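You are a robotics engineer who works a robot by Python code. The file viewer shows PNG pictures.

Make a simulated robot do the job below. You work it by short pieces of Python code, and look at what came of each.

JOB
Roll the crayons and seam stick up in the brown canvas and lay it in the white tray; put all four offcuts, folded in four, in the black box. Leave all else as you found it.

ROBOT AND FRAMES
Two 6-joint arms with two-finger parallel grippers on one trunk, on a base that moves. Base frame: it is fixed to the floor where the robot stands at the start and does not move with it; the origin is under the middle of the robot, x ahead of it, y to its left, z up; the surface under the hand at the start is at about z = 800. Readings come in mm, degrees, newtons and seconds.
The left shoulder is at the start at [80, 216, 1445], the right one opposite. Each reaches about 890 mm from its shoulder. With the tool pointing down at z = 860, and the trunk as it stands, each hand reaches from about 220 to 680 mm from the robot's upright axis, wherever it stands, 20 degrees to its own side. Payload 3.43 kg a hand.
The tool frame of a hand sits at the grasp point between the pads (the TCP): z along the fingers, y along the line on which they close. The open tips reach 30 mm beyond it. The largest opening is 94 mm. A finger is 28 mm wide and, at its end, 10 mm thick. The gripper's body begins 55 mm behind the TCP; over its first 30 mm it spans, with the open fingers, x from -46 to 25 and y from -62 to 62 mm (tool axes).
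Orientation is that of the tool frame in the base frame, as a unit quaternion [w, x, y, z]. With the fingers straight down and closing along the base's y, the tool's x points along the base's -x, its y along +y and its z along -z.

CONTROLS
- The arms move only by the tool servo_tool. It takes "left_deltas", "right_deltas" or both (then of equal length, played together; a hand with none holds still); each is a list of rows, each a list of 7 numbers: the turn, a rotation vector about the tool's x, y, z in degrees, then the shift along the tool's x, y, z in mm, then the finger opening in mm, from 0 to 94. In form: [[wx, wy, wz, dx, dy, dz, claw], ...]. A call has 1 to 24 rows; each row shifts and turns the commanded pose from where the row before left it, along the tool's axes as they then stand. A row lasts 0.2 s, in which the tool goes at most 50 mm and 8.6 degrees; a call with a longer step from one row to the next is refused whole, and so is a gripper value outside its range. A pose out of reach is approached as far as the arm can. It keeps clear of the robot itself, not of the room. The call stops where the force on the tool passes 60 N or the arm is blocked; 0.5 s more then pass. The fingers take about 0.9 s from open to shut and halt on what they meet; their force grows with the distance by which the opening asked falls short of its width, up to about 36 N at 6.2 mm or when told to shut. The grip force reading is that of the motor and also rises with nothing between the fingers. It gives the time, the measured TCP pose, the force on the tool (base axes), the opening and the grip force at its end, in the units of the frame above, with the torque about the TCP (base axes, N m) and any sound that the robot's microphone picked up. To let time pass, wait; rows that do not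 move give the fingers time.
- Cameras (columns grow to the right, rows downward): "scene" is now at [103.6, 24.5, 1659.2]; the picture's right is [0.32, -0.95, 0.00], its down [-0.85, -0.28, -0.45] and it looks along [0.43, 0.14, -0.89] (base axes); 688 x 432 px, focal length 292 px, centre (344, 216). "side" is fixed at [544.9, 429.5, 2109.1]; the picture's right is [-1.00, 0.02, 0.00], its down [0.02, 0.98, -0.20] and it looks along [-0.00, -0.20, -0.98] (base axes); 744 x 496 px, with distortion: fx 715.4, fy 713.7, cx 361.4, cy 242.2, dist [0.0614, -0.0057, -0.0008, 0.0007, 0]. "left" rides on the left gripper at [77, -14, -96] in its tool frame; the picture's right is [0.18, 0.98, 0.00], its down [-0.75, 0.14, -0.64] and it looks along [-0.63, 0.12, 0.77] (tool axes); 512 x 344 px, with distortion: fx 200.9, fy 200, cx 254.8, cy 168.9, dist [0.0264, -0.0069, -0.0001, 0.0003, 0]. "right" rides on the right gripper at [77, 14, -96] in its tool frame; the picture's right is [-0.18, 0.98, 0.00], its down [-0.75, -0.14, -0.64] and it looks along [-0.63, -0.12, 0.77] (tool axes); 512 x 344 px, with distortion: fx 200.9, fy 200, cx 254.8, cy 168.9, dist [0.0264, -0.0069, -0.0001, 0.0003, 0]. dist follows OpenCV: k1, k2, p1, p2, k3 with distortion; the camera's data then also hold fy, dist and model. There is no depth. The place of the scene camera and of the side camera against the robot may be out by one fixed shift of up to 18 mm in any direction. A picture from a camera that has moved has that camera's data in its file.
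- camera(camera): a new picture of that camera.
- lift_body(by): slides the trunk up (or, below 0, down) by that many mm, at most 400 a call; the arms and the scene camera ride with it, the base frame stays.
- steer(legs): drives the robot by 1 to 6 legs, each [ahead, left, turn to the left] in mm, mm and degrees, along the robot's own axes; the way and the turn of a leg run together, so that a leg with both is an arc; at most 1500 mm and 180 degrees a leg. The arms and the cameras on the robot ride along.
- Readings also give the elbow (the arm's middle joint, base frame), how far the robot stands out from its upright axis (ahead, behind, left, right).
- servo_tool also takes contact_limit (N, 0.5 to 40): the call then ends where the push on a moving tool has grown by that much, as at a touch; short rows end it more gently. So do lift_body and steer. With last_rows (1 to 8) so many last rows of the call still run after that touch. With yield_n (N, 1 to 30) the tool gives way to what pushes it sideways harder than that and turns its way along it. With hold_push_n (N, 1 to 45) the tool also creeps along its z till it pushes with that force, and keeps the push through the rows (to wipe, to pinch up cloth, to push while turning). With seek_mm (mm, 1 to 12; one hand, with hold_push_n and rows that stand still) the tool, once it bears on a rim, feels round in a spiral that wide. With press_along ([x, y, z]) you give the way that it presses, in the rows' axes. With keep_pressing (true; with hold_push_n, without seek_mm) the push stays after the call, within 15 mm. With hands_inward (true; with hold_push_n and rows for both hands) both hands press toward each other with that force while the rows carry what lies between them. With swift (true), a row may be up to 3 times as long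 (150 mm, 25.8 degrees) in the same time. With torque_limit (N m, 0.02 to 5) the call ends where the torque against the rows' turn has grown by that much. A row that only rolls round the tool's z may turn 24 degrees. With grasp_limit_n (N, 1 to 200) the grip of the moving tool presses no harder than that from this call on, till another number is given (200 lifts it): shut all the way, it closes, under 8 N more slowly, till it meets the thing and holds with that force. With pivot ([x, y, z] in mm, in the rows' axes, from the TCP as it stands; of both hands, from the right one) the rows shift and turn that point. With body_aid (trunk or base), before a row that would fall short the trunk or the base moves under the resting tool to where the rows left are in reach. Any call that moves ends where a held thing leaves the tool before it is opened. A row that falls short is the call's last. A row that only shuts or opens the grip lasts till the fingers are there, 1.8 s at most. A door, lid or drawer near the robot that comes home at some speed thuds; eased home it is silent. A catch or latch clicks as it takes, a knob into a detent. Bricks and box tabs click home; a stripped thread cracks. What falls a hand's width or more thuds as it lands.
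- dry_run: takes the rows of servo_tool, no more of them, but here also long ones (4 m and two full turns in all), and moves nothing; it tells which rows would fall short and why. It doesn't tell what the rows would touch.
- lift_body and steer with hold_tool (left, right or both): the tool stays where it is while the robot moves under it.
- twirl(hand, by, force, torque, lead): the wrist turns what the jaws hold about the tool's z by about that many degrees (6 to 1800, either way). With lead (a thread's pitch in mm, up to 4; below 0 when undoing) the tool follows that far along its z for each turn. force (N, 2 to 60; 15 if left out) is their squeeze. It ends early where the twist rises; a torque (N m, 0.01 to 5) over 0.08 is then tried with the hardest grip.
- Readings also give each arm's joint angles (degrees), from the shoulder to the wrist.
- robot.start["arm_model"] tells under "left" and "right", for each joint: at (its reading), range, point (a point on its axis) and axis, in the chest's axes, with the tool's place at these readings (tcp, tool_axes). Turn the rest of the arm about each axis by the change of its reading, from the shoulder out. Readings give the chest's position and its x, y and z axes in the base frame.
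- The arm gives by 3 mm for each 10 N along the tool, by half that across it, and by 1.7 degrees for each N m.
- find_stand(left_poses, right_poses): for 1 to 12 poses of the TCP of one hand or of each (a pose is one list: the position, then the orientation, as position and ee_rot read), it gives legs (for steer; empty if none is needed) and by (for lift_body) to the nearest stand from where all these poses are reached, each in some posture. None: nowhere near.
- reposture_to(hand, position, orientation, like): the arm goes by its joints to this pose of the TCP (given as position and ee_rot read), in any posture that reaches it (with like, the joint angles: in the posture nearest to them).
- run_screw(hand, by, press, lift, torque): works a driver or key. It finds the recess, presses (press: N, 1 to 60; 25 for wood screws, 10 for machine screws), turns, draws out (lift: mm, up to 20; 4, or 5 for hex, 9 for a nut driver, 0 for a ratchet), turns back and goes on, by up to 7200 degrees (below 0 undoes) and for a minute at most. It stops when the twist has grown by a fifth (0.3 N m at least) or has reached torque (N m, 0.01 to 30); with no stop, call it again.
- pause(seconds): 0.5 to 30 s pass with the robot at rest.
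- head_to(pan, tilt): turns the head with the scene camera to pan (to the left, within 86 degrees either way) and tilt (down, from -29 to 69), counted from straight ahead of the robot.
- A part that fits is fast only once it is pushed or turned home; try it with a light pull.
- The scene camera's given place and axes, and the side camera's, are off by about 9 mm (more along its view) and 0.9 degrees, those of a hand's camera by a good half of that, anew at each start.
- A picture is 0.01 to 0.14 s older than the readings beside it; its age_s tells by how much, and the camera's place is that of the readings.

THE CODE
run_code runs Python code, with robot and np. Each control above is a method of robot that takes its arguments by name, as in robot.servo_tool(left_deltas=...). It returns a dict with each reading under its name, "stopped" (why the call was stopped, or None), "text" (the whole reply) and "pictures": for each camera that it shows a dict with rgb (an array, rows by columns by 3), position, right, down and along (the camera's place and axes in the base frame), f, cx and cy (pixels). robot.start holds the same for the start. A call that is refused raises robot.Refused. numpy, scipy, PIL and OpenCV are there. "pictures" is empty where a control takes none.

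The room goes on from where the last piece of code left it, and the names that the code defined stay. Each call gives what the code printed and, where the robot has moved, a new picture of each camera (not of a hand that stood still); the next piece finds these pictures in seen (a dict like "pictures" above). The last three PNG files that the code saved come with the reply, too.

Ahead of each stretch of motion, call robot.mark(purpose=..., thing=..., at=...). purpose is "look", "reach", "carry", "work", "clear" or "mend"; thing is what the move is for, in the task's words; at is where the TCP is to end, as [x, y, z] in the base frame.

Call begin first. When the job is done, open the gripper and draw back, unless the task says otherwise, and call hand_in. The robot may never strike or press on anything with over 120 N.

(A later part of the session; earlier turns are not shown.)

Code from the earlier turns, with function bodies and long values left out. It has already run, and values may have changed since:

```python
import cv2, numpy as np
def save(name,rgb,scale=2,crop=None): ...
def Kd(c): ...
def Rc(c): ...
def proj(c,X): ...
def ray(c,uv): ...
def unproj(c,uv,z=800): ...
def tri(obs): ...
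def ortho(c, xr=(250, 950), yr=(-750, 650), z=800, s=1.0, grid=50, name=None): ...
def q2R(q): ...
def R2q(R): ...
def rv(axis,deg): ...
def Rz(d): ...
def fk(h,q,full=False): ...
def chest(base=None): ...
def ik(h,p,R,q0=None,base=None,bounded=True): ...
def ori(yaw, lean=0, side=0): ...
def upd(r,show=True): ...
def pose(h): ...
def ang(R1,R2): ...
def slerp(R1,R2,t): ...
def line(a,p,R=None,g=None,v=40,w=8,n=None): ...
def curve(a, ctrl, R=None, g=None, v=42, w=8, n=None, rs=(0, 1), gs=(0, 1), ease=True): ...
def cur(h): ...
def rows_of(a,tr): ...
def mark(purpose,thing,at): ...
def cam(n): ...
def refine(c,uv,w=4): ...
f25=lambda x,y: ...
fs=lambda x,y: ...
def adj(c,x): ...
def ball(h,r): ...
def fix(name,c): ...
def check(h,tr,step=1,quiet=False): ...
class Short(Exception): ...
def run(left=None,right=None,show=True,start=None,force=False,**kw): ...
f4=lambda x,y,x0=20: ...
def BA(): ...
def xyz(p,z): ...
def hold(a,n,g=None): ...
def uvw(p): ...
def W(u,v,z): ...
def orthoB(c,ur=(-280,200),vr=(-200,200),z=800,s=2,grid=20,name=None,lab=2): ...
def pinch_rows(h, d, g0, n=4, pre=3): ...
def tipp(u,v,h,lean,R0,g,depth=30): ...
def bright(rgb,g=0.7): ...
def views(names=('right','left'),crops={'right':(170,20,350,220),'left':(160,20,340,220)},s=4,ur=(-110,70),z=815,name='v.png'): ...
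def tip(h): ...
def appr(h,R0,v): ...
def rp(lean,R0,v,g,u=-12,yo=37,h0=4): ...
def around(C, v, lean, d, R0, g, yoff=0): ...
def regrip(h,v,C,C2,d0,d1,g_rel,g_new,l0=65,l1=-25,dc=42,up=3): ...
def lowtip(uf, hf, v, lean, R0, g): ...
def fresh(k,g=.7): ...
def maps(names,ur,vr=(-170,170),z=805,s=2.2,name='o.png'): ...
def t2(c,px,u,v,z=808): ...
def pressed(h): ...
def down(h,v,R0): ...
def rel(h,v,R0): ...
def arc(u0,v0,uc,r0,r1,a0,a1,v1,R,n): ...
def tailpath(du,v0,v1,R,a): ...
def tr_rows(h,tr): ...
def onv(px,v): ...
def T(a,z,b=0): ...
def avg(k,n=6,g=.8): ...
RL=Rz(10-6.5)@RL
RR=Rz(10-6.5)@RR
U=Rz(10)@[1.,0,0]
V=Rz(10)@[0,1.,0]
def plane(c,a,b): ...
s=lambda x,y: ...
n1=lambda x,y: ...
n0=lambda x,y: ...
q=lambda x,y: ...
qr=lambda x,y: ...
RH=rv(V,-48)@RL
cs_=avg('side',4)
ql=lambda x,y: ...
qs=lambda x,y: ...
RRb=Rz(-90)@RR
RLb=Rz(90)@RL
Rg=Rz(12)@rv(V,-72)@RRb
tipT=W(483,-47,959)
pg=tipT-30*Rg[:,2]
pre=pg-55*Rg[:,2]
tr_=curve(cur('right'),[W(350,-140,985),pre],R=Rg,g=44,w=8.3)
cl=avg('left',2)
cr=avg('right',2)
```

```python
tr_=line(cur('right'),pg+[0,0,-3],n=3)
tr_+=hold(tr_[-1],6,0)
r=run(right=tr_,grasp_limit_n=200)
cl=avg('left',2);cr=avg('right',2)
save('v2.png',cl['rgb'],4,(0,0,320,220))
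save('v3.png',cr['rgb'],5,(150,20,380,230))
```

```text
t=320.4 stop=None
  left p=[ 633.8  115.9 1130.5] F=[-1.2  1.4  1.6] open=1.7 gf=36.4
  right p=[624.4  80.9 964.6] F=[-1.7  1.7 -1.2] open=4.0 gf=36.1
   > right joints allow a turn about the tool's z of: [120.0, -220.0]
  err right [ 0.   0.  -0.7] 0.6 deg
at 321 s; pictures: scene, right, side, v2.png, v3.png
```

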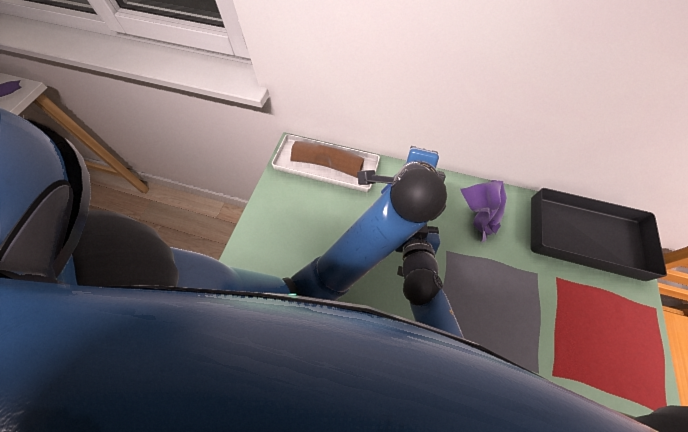

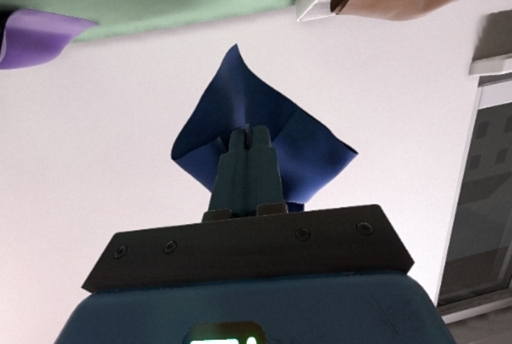

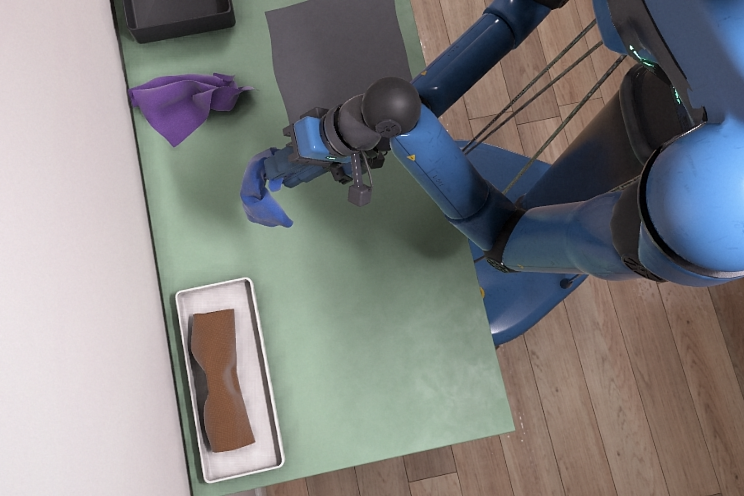

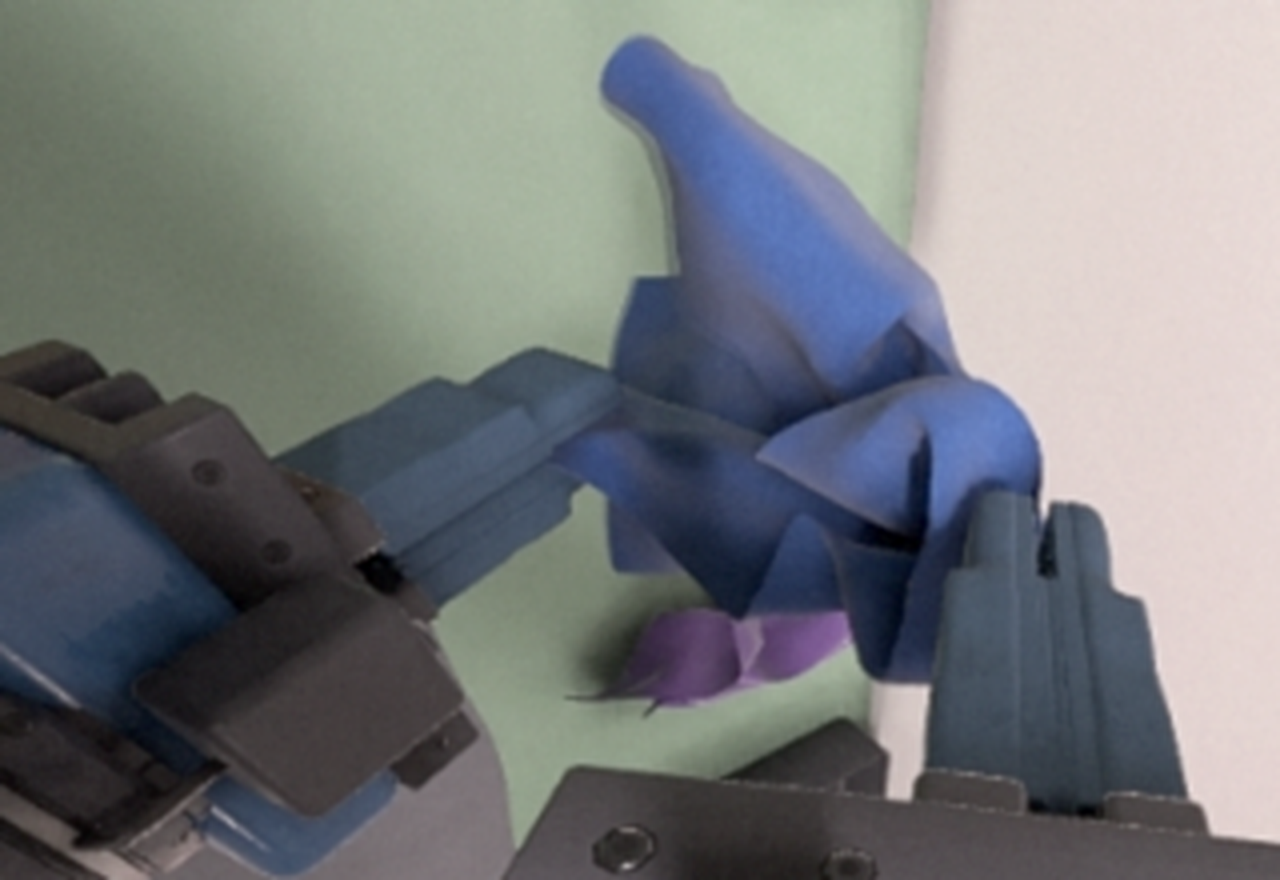

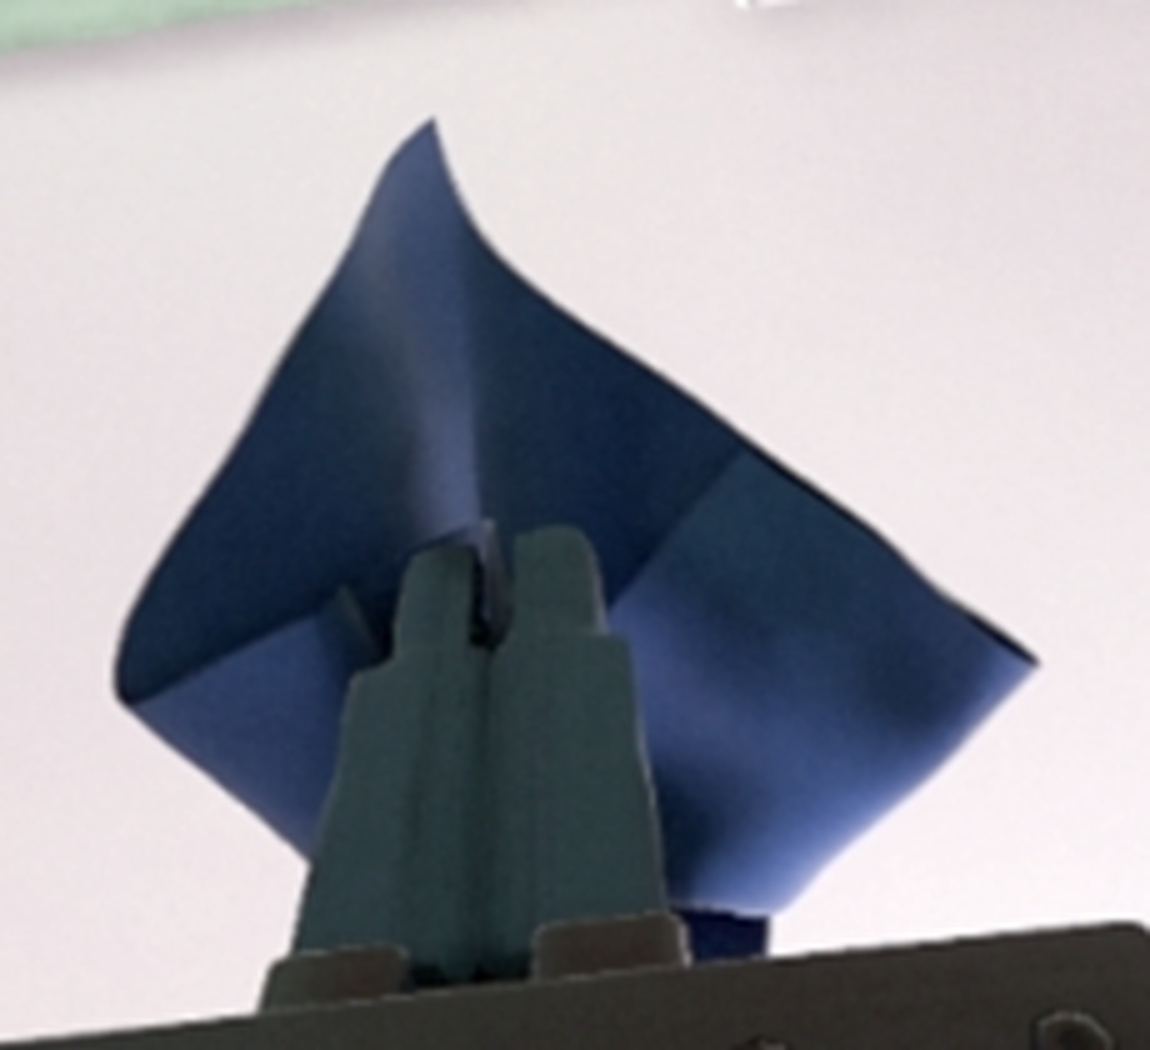

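```python
def TP(u,v,z,R,g=0): return (W(u,v,z)-30*R[:,2],R,g)
mark('work','blue offcut (shake out)',W(480,-70,1160))
RH2=rv(V,-35)@RL;Rg2=rv(V,-55)@RRb
tl=curve(cur('left'),[TP(505,70,1100,RH)[0],TP(515,85,1010,RH2)[0]],R=RH2,n=7)
tr_=curve(cur('right'),[TP(483,-50,965,Rg)[0],TP(485,-60,1065,Rg2)[0]],R=Rg2,n=7)
tl+=hold(tl[-1],4,36);tr_+=hold(tr_[-1],4)
tl+=line(tl[-1],TP(500,130,1000,RH2)[0],n=4);tr_+=line(tr_[-1],TP(490,-70,1150,Rg2)[0],n=4)
check('left',tl);check('right',tr_)
print(robot.dry_run(left_deltas=rows_of(cur('left'),tl),right_deltas=rows_of(cur('right'),tr_))['text'])
r=run(tl,tr_)
cl=fresh('left');cr=fresh('right')
save('v2.png',np.hstack([cl['rgb'],cr['rgb']]),1.9)
```

```text
check left n 15 err 0.0 jump 4 end [-15.6  -3.4 129.3  -9.4 -91.9 -76.6] J6min -102 J4min 125
check right n 15 err 0.0 jump 8 end [-34.5   3.6 142.7 -27.1 -95.7  17.9] J6min -96 J4min 117
every row is in reach
t=325.9 stop=None
  left p=[ 620.   265.6 1024.4] F=[0.2 0.5 1.7] open=35.7 gf=0.1
  right p=[ 636.8   66.6 1168.1] F=[-0.1  0.3 -2.9] open=4.2 gf=36.1
   > left joints allow a turn about the tool's z of: [90.0, -240.0]
   > right joints allow a turn about the tool's z of: [150.0, -190.0]
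  err left [ 0.1 -0.3 -0.2] 0.6 deg
  err right [-0.7  0.7  0.9] 0.3 deg
at 326 s; pictures: scene, right, left, side, v2.png
```

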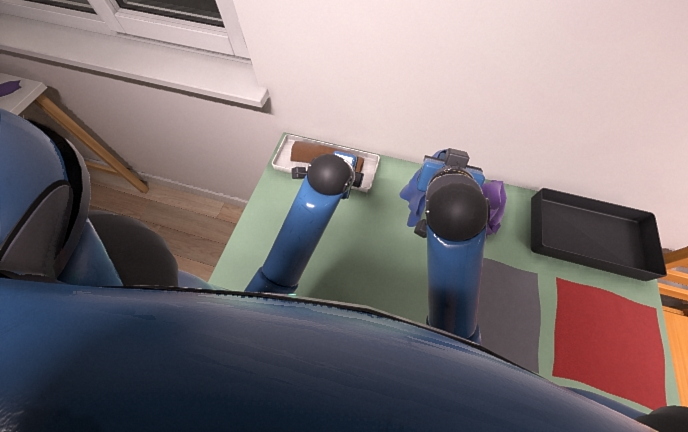

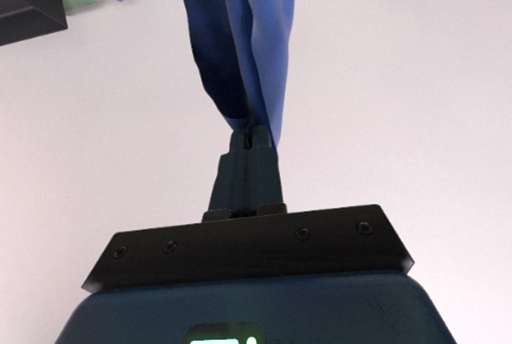

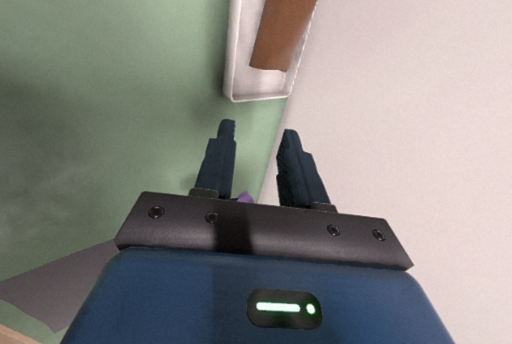

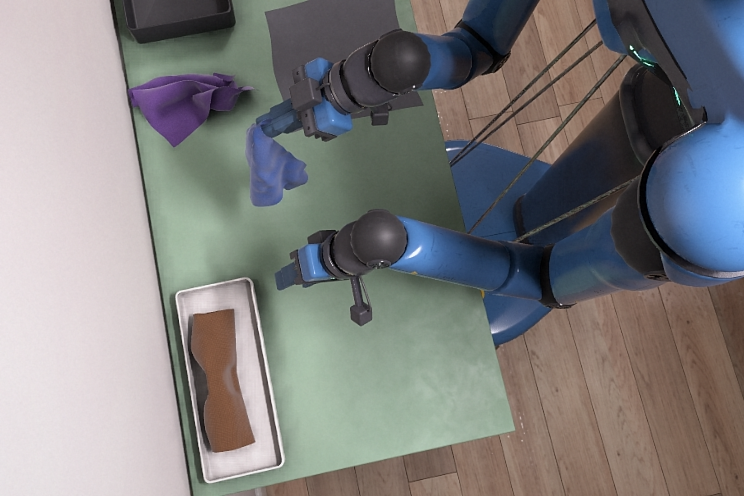

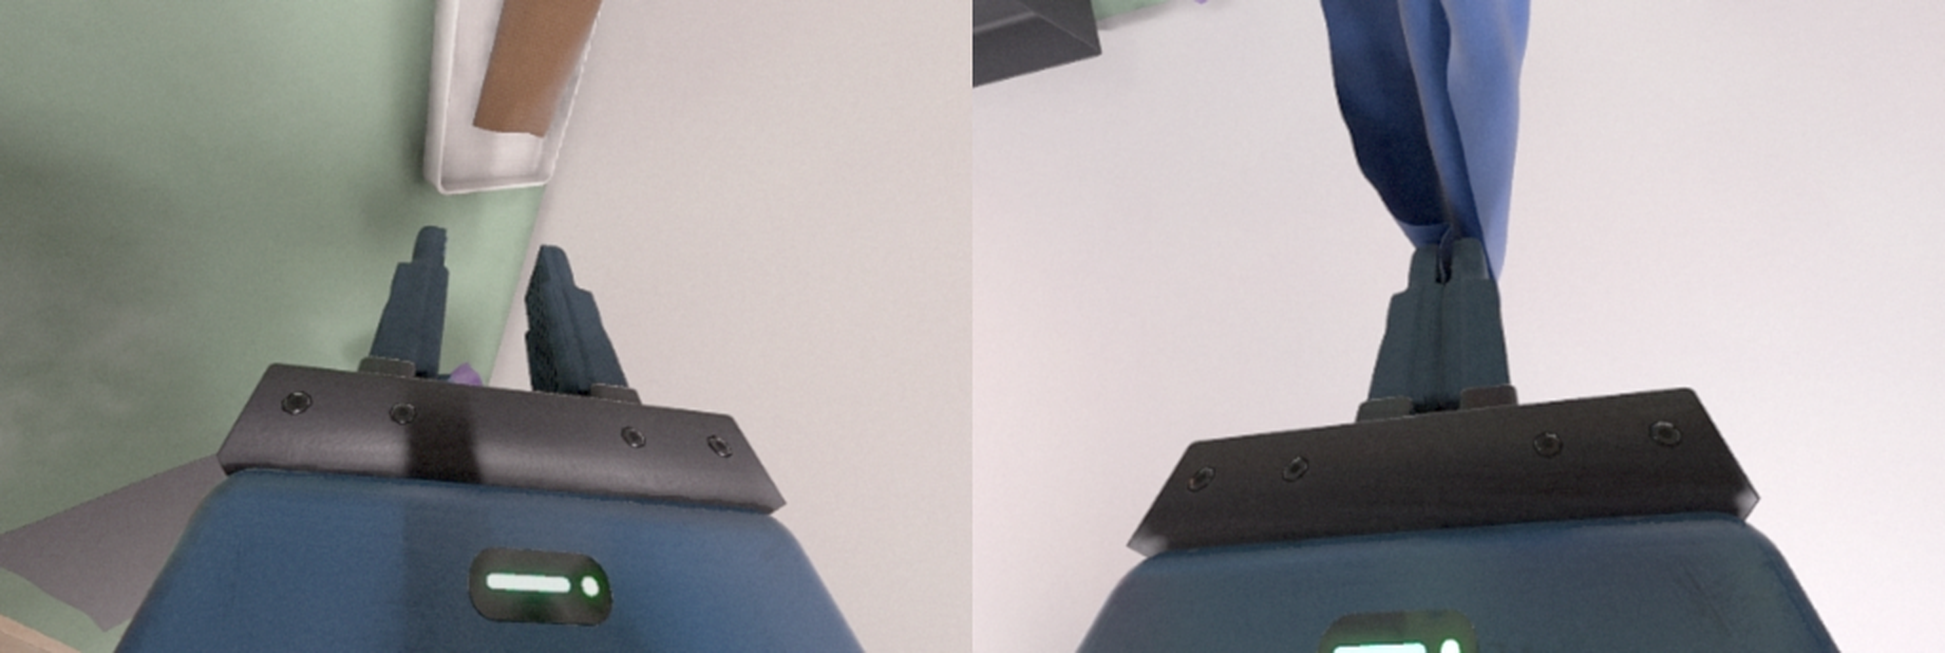

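```python
cs_=fresh('side');cc=fresh('scene')
save('v2.png',cs_['rgb'],11,(225,110,330,220))
save('v3.png',cc['rgb'],11,(385,140,490,250))
```

```text
at 328 s; pictures: v2.png, v3.png
```

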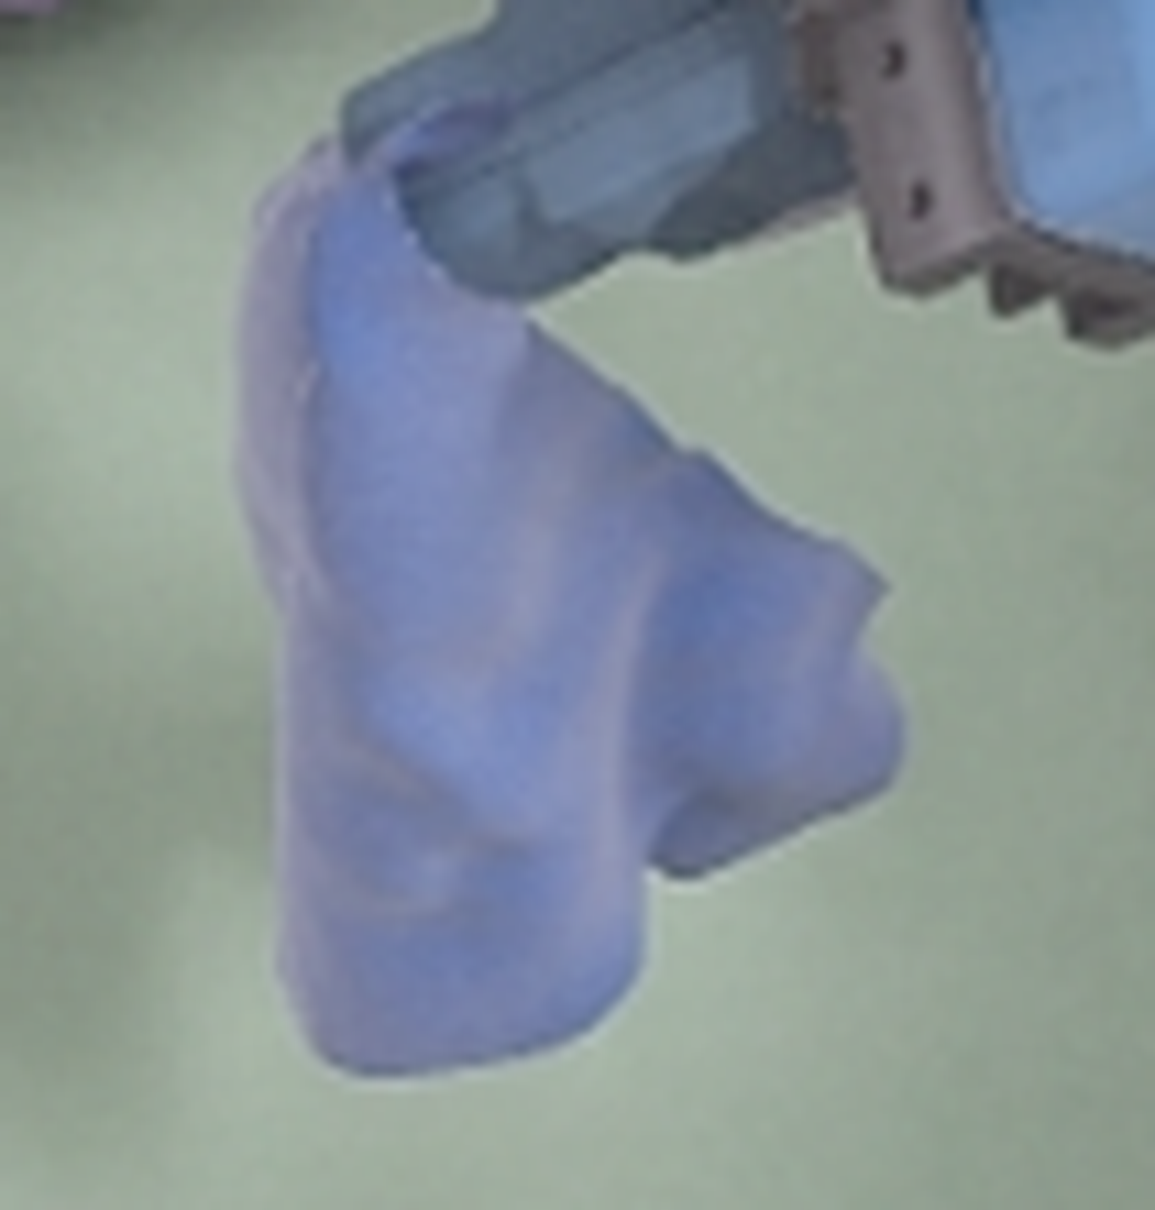

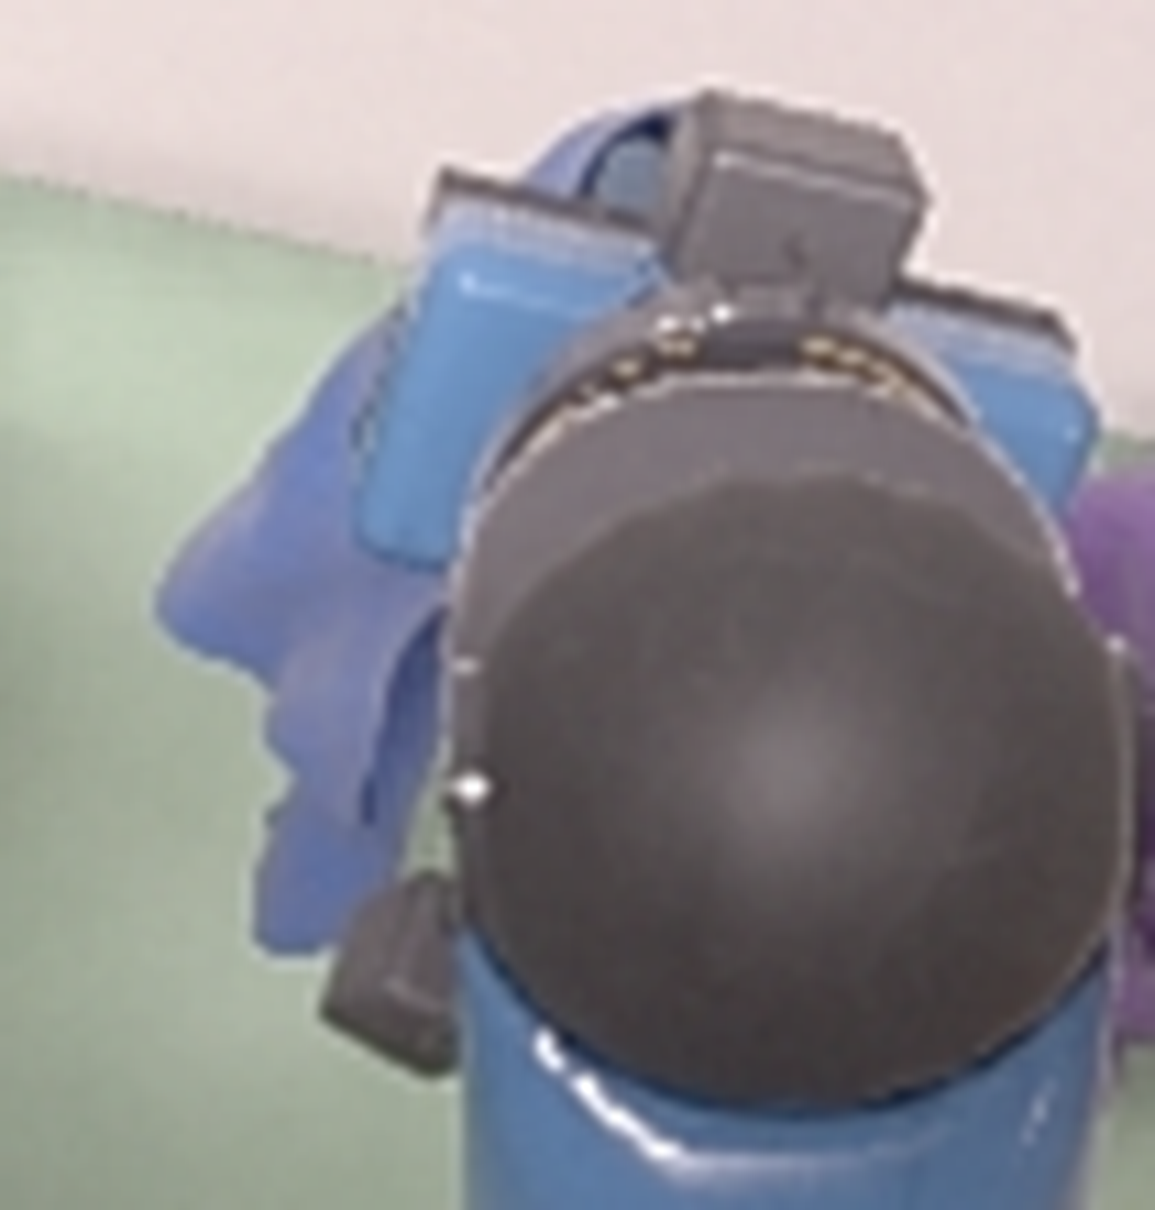

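```python
qs=lambda x,y:(225+x/11-.5,110+y/11-.5);qc=lambda x,y:(385+x/11-.5,140+y/11-.5)
for n_,a,b in[('corner',(887,585),(368,828)),('edge',(700,450),(430,610)),('lobe',(500,1060),(160,610)),('bump',(905,740),(270,735))]:
    X,e=tri([(cs_,qs(*a)),(cc,qc(*b))]);print(n_,uvw(X)[0],e)
print(tip('right'))
```

```text
corner [443.3 -63.  986. ] [array([-1. , -1.7]), array([-1.4,  0.3])]
edge [ 463.6  -62.9 1048.2] [array([0.4, 0.8]), array([ 0.6, -0.1])]
lobe [515.6 -11.7 940.2] [array([-0.2, -0.2]), array([-0.2,  0. ])]
bump [ 445.7  -34.  1008. ] [array([-1.8, -2.9]), array([-2.3,  0.5])]
[489.4 -69.3 350.8]
at 328 s; pictures: none, as the robot has not moved
```

```python
Rl=Rz(-30)@rv(V,-72)@RLb
mark('reach','blue offcut (second corner)',W(430,-55,965))
tl=curve(cur('left'),[W(400,90,1000),W(345,5,965)],R=Rl,g=44,w=8.3)
check('left',tl);print(robot.dry_run(left_deltas=rows_of(cur('left'),tl))['text'])
r=run(tl)
cl=fresh('left',.6);cs_=fresh('side');cc=fresh('scene')
save('v2.png',cl['rgb'],5,(130,0,390,220))
save('v3.png',cs_['rgb'],9,(225,110,360,240))
```

```text
check left n 10 err 0.0 jump 29 end [-49.2 -33.6 121.3 -50.2 -25.3  53.9] J6min -88 J4min 121
every row is in reach
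t=330.2 stop=None
  left p=[505.4 118.2 966.3] F=[0.1 0.6 1.4] open=44.8 gf=0.1
  right p=[ 636.9   66.2 1167.5] F=[ 0.   0.3 -2. ] open=4.2 gf=36.4
   > left joints allow a turn about the tool's z of: [220.0, -120.0]
  err left [-0.5 -0.6  1.3] 0.5 deg
at 330 s; pictures: scene, left, side, v2.png, v3.png
```

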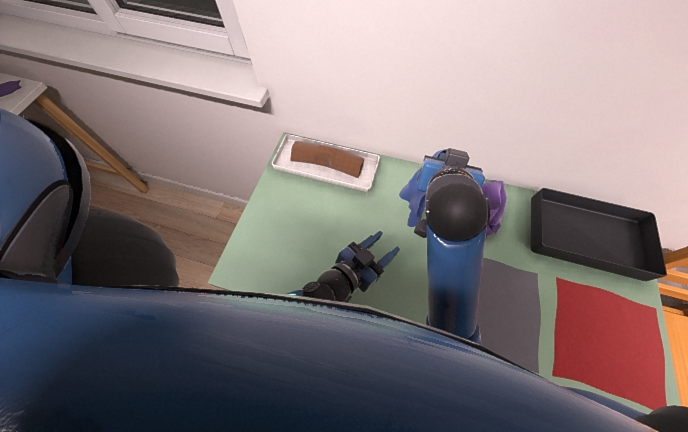

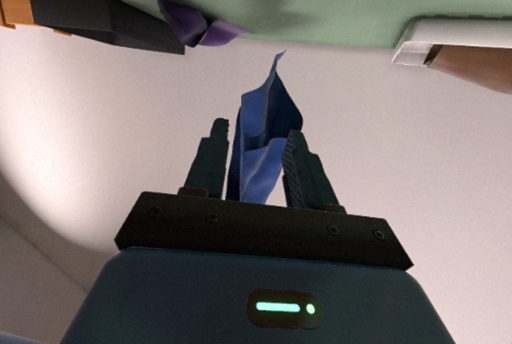

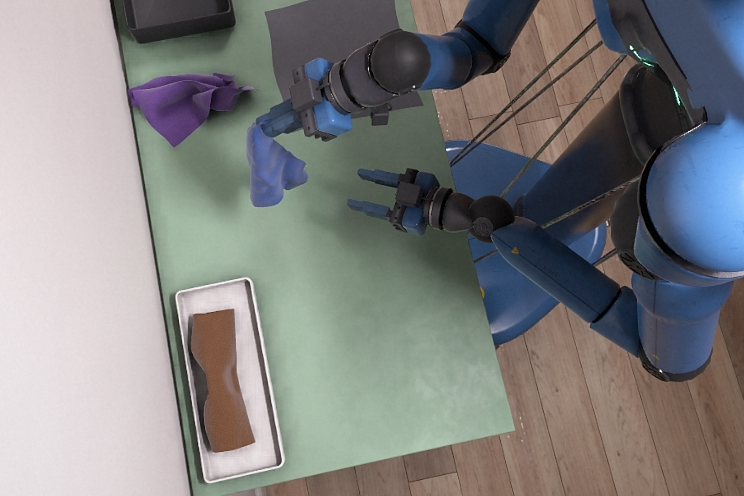

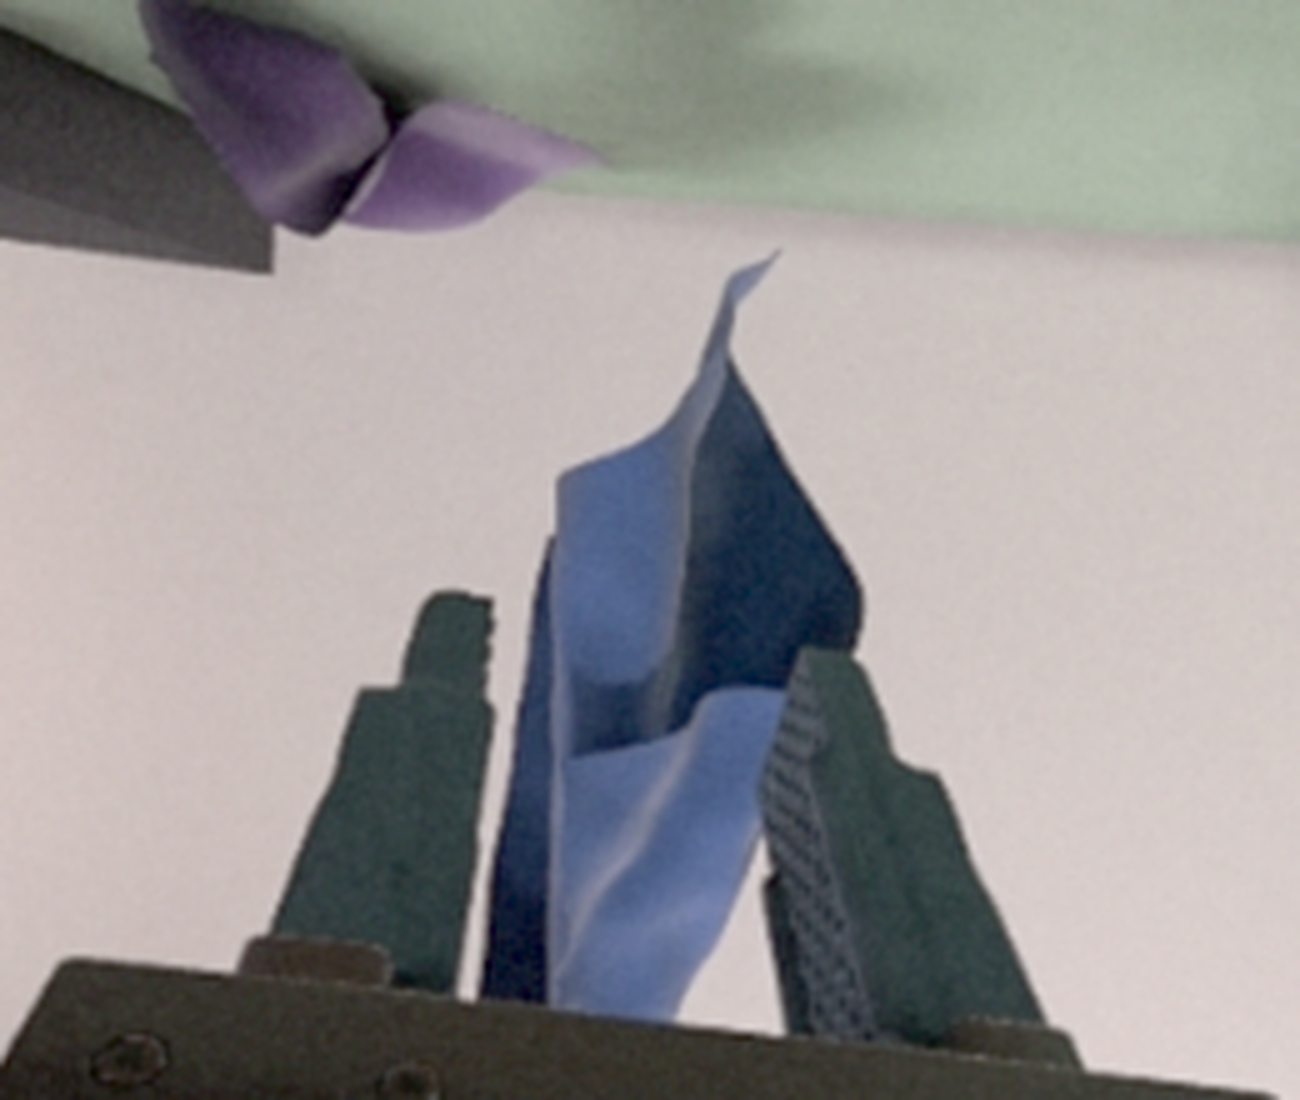

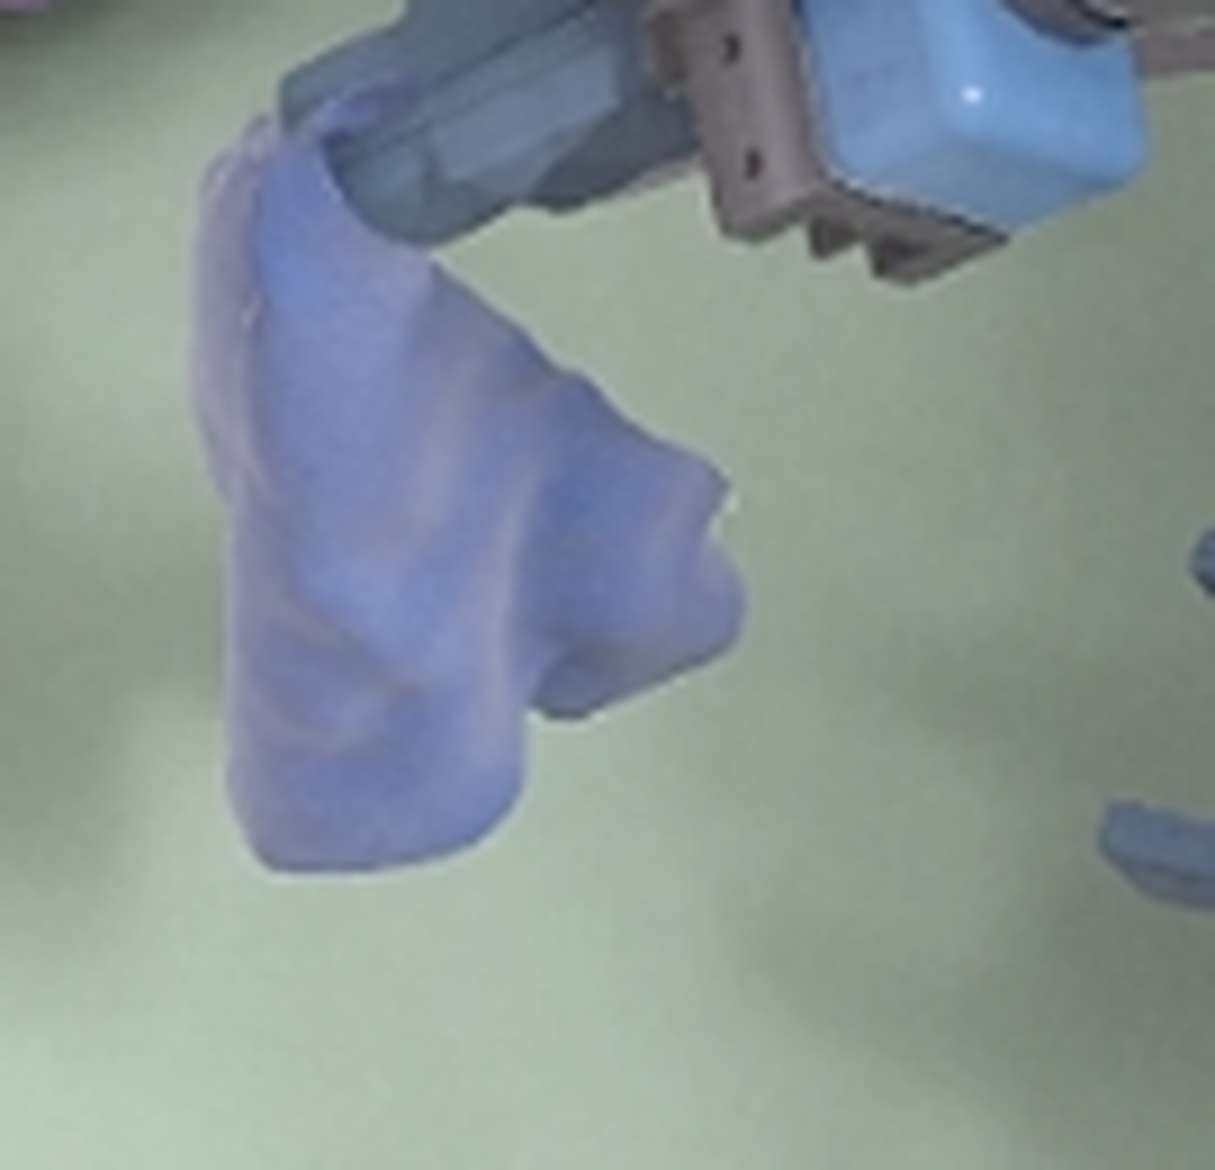

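```python
ql=lambda x,y:(130+x/5-.5,y/5-.5);qs=lambda x,y:(225+x/9-.5,110+y/9-.5)
for a in[(570,760),(560,475),(550,540),(780,250),(715,690),(862,600)]:
  for b in[(728,487),(745,610),(570,720),(400,872)]:
    X,e=tri([(cl,ql(*a)),(cs_,qs(*b))])
    if np.abs(e).max()<4: print(a,b,uvw(X)[0],e,'scene px',(proj(cc,X)[0]-[384.5,139.5])*11)
cl=avg('left',4,.55)
save('v2.png',np.rot90(cl['rgb'][30:215,205:325],2),7)
save('v3.png',cc['rgb'],11,(385,140,490,250))
cr=fresh('right',.6);save('o.png',np.rot90(cr['rgb'][0:180,170:320],2),6)
```

```text
(570, 760) (728, 487) [442.1 -56.  992.2] [array([-0.1,  0. ]), array([-0. ,  0.1])] scene px [326.4 813.8]
(560, 475) (728, 487) [444.  -74.5 927.6] [array([-2.5,  0.3]), array([-0.5,  1.6])] scene px [347.3 953.1]
(550, 540) (728, 487) [442.9 -71.8 941.7] [array([-0.7,  0.1]), array([-0.2,  0.5])] scene px [348.2 928.4]
(715, 690) (570, 720) [477.4 -29.3 971.2] [array([ 3.8, -0.2]), array([ 0.5, -2.9])] scene px [221.  695.5]
(862, 600) (400, 872) [516.7  -9.9 945.3] [array([ 0.5, -0. ]), array([ 0. , -0.4])] scene px [155.5 593.7]
at 330 s; pictures: v2.png, v3.png, o.png
```

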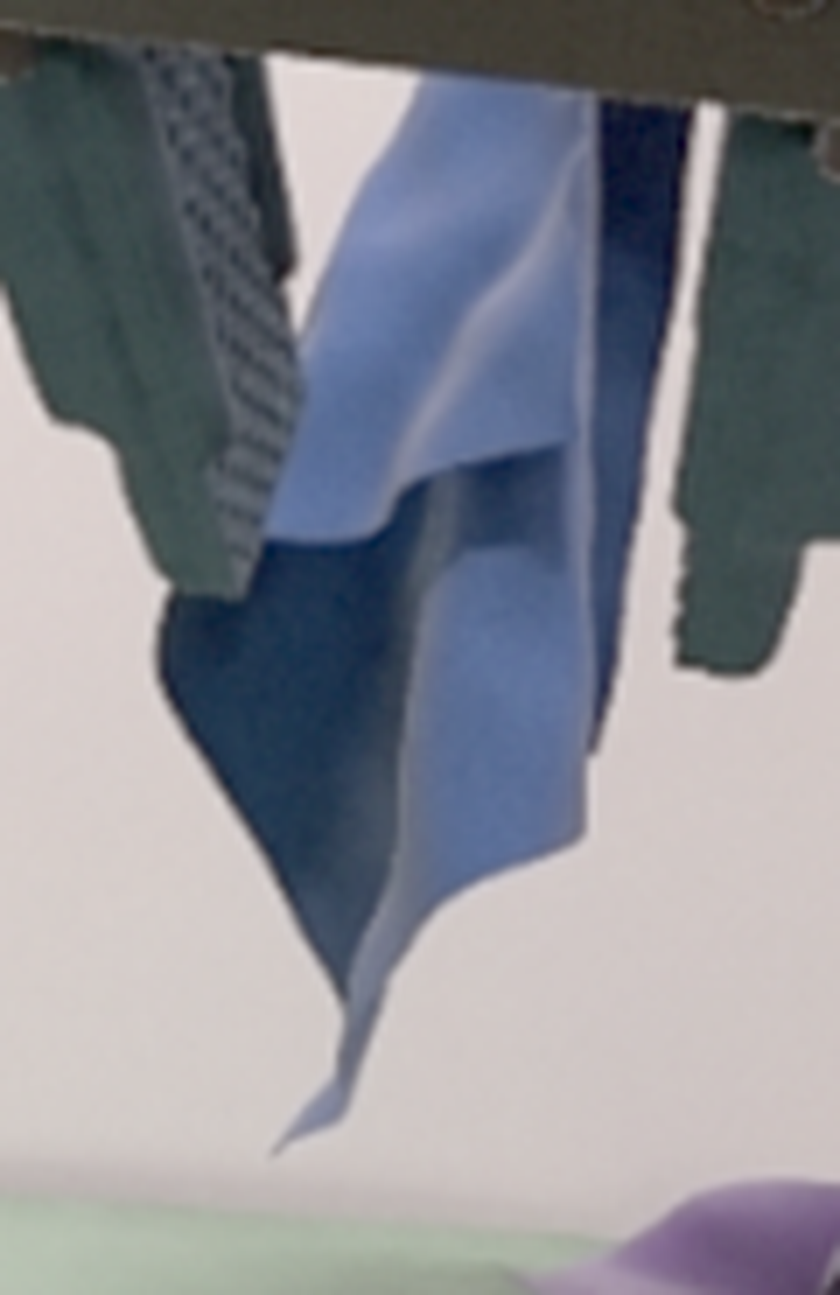

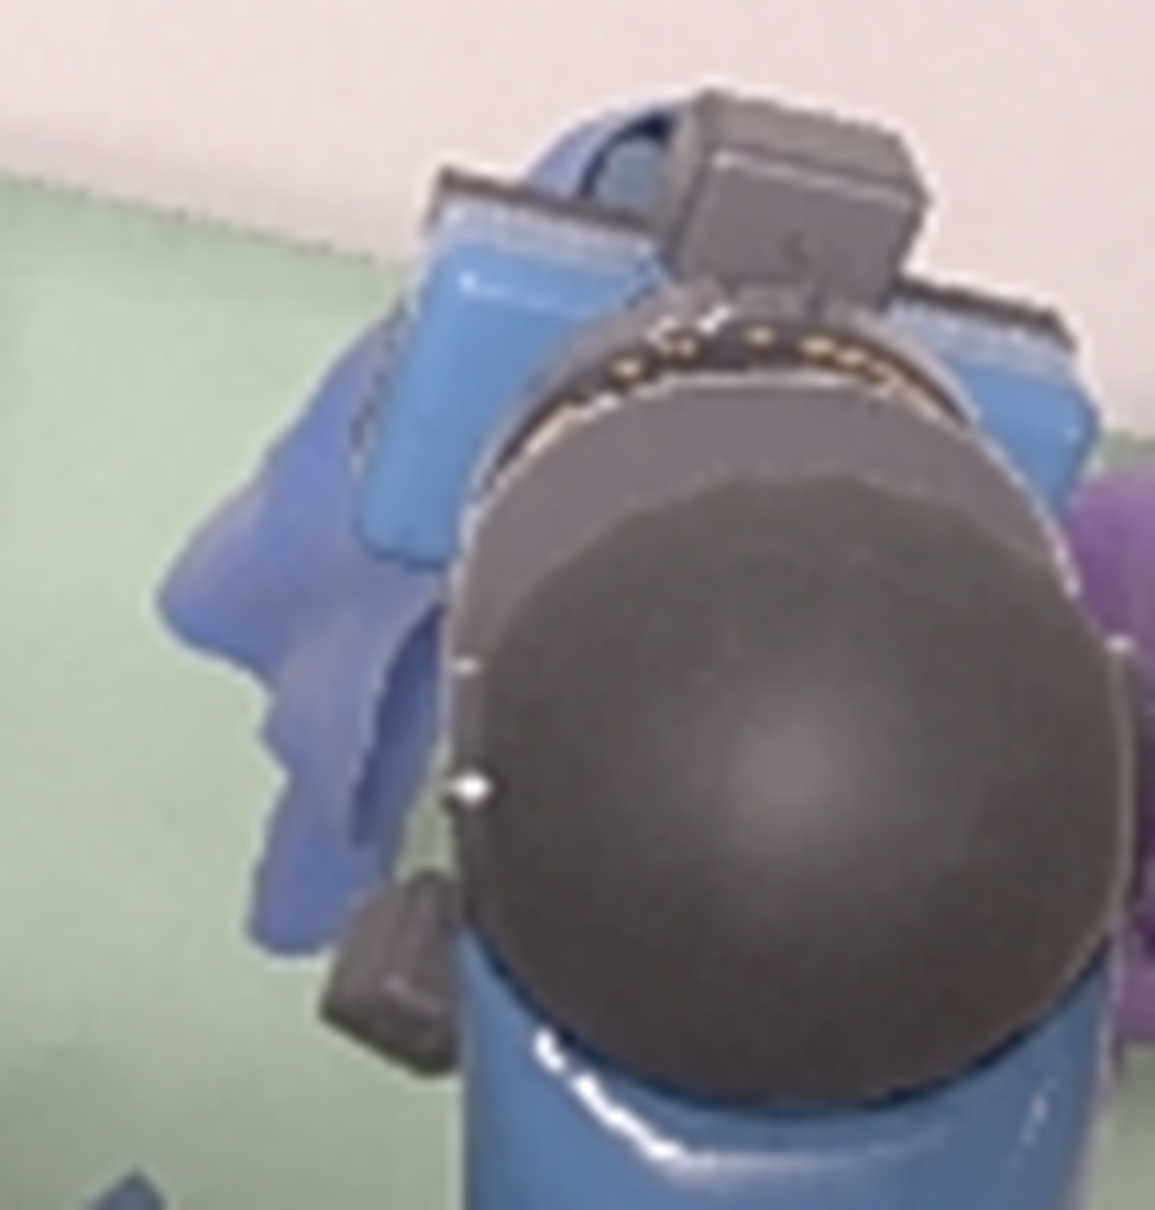

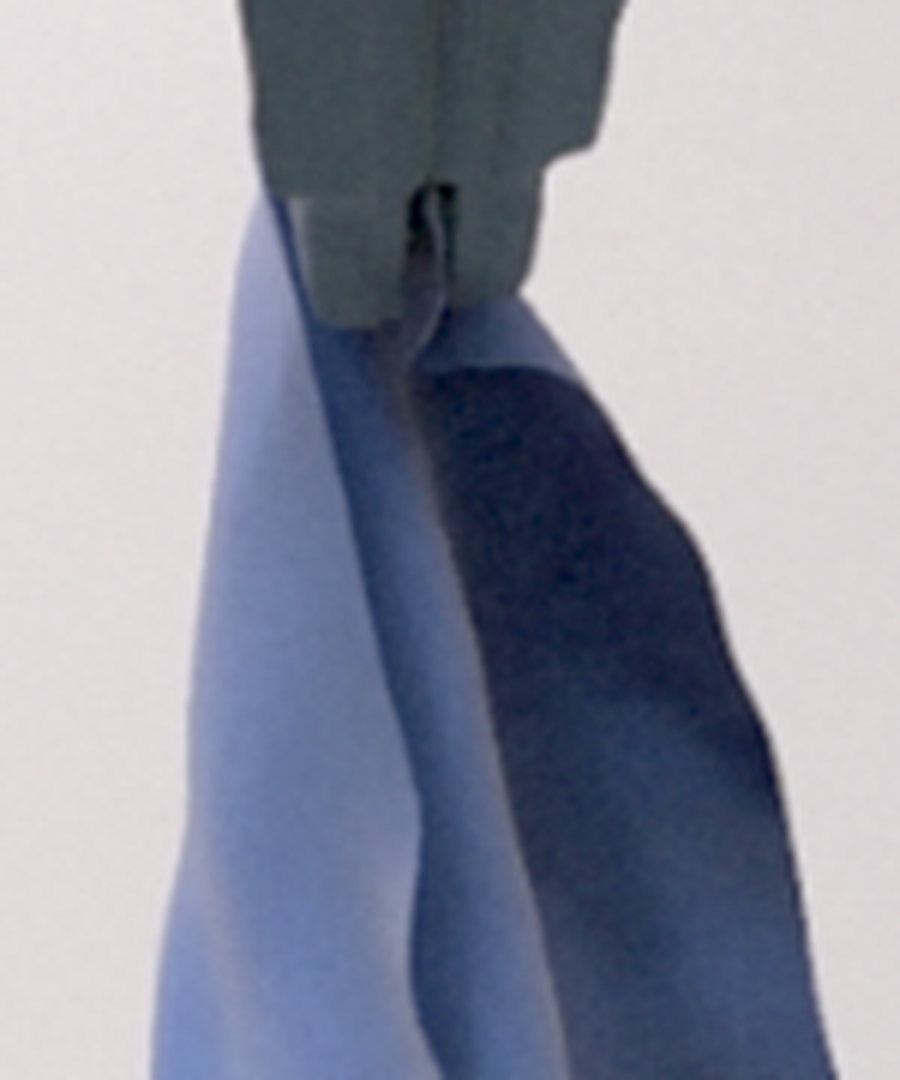

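```python
Rl=Rz(15)@rv(V,-78)@RLb
tipT=W(462.5,-48.5,997);pg=tipT-30*Rl[:,2];pre=pg-38*Rl[:,2]
tl=curve(cur('left'),[W(365,-55,995),pre],R=Rl,g=22,w=8.3)
check('left',tl+line(tl[-1],pg));t_=robot.dry_run(left_deltas=rows_of(cur('left'),tl+line(tl[-1],pg)))['text'];print(t_)
if 'every row' in t_:
    r=run(tl)
    cl=fresh('left',.6);cs_=fresh('side')
    save('v2.png',np.rot90(cl['rgb'][30:215,185:335],2),7)
    save('v3.png',cs_['rgb'],9,(225,110,360,240))
    print((np.array([334.5,214.5])-proj(cl,[W(442.1,-56,992.2),tipT]))*7)
```

```text
check left n 7 err 0.0 jump 15 end [-62.9   0.3  97.7 -76.4 -80.9  79.7] J6min -87 J4min 98
left hand would fall short: row 2, 3, 4, 5, 6 (row 2: the arm would meet the robot's body; short by 9.0 mm and 4.0 degrees; no clear posture reaches the last pose from here; it does with the base -100.0 mm ahead and 0.0 to the left; it does with the tool turned by [-3.0, -1.0, -15.0] degrees about the base axes; with body_aid the robot looks for a place from which the rows are in reach)
at 330 s; pictures: scene, side
```

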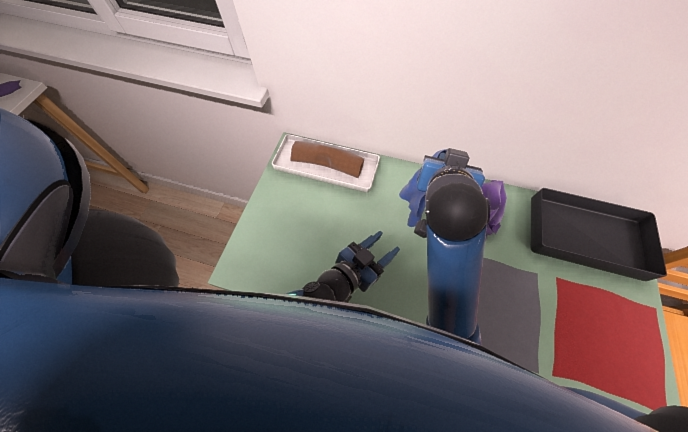

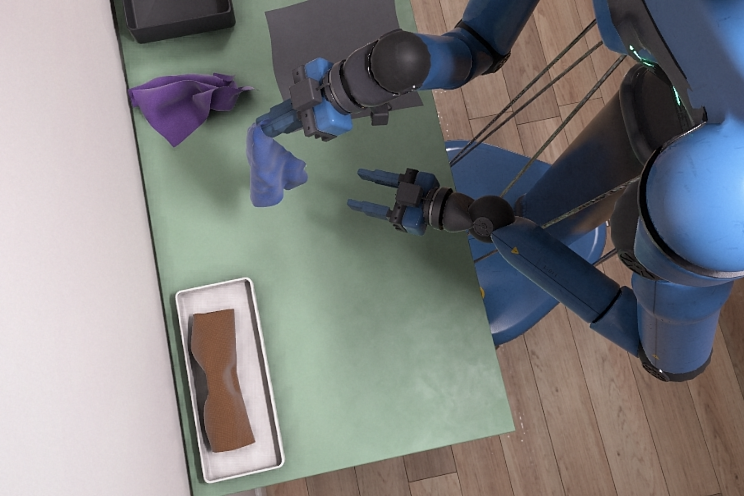

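```python
pR,RRn=pose('right');t0=pR+30*RRn[:,2];sh=45*U+70*V;yaw=-12
mv=lambda X:t0+sh+Rz(yaw)@(X-t0)
Rr2=Rz(yaw)@RRn
Rl=Rz(15+yaw)@rv(V,-78)@RLb
tipT=mv(W(462.5,-48.5,997));pg=tipT-30*Rl[:,2];pre=pg-45*Rl[:,2]
tr_=curve(cur('right'),[t0+sh-30*Rr2[:,2]],R=Rr2,n=10)
tl=curve(cur('left'),[pre],R=Rl,g=22,n=10)
t_=robot.dry_run(left_deltas=rows_of(cur('left'),tl+line(tl[-1],pg,n=2)),right_deltas=rows_of(cur('right'),tr_+hold(tr_[-1],2)))['text'];print(t_)
if 'every row' in t_:
    r=run(tl,tr_)
    import time;time.sleep(1.5)
    cl=fresh('left',.6);cs_=fresh('side')
    save('v2.png',np.rot90(cl['rgb'][30:215,185:335],2),7)
    save('v3.png',cs_['rgb'],9,(195,140,330,270))
    print((np.array([334.5,214.5])-proj(cl,[mv(W(442.1,-56,992.2)),tipT]))*7,(proj(cs_,mv(W(442.1,-56,992.2)))-[194.5,139.5])*9)
```

```text
every row is in reach
t=333.0 stop=None
  left p=[ 596.1  152.9 1011.9] F=[1.5 0.  3.3] open=20.9 gf=0.0
  right p=[ 668.5  147.9 1167.4] F=[ 0.9 -0.4 -1.7] open=4.2 gf=36.1
   > left joints allow a turn about the tool's z of: [240.0, -100.0]
   > right joints allow a turn about the tool's z of: [140.0, -200.0]
  err left [ 0.5  0.2 -0.7] 0.4 deg
  err right [-0.2 -0.2 -0.1] 0.5 deg
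[[548.  679.3]
 [548.3 680.7]] [[812.6 682.9]]
at 334 s; pictures: scene, right, left, side, v2.png, v3.png
```

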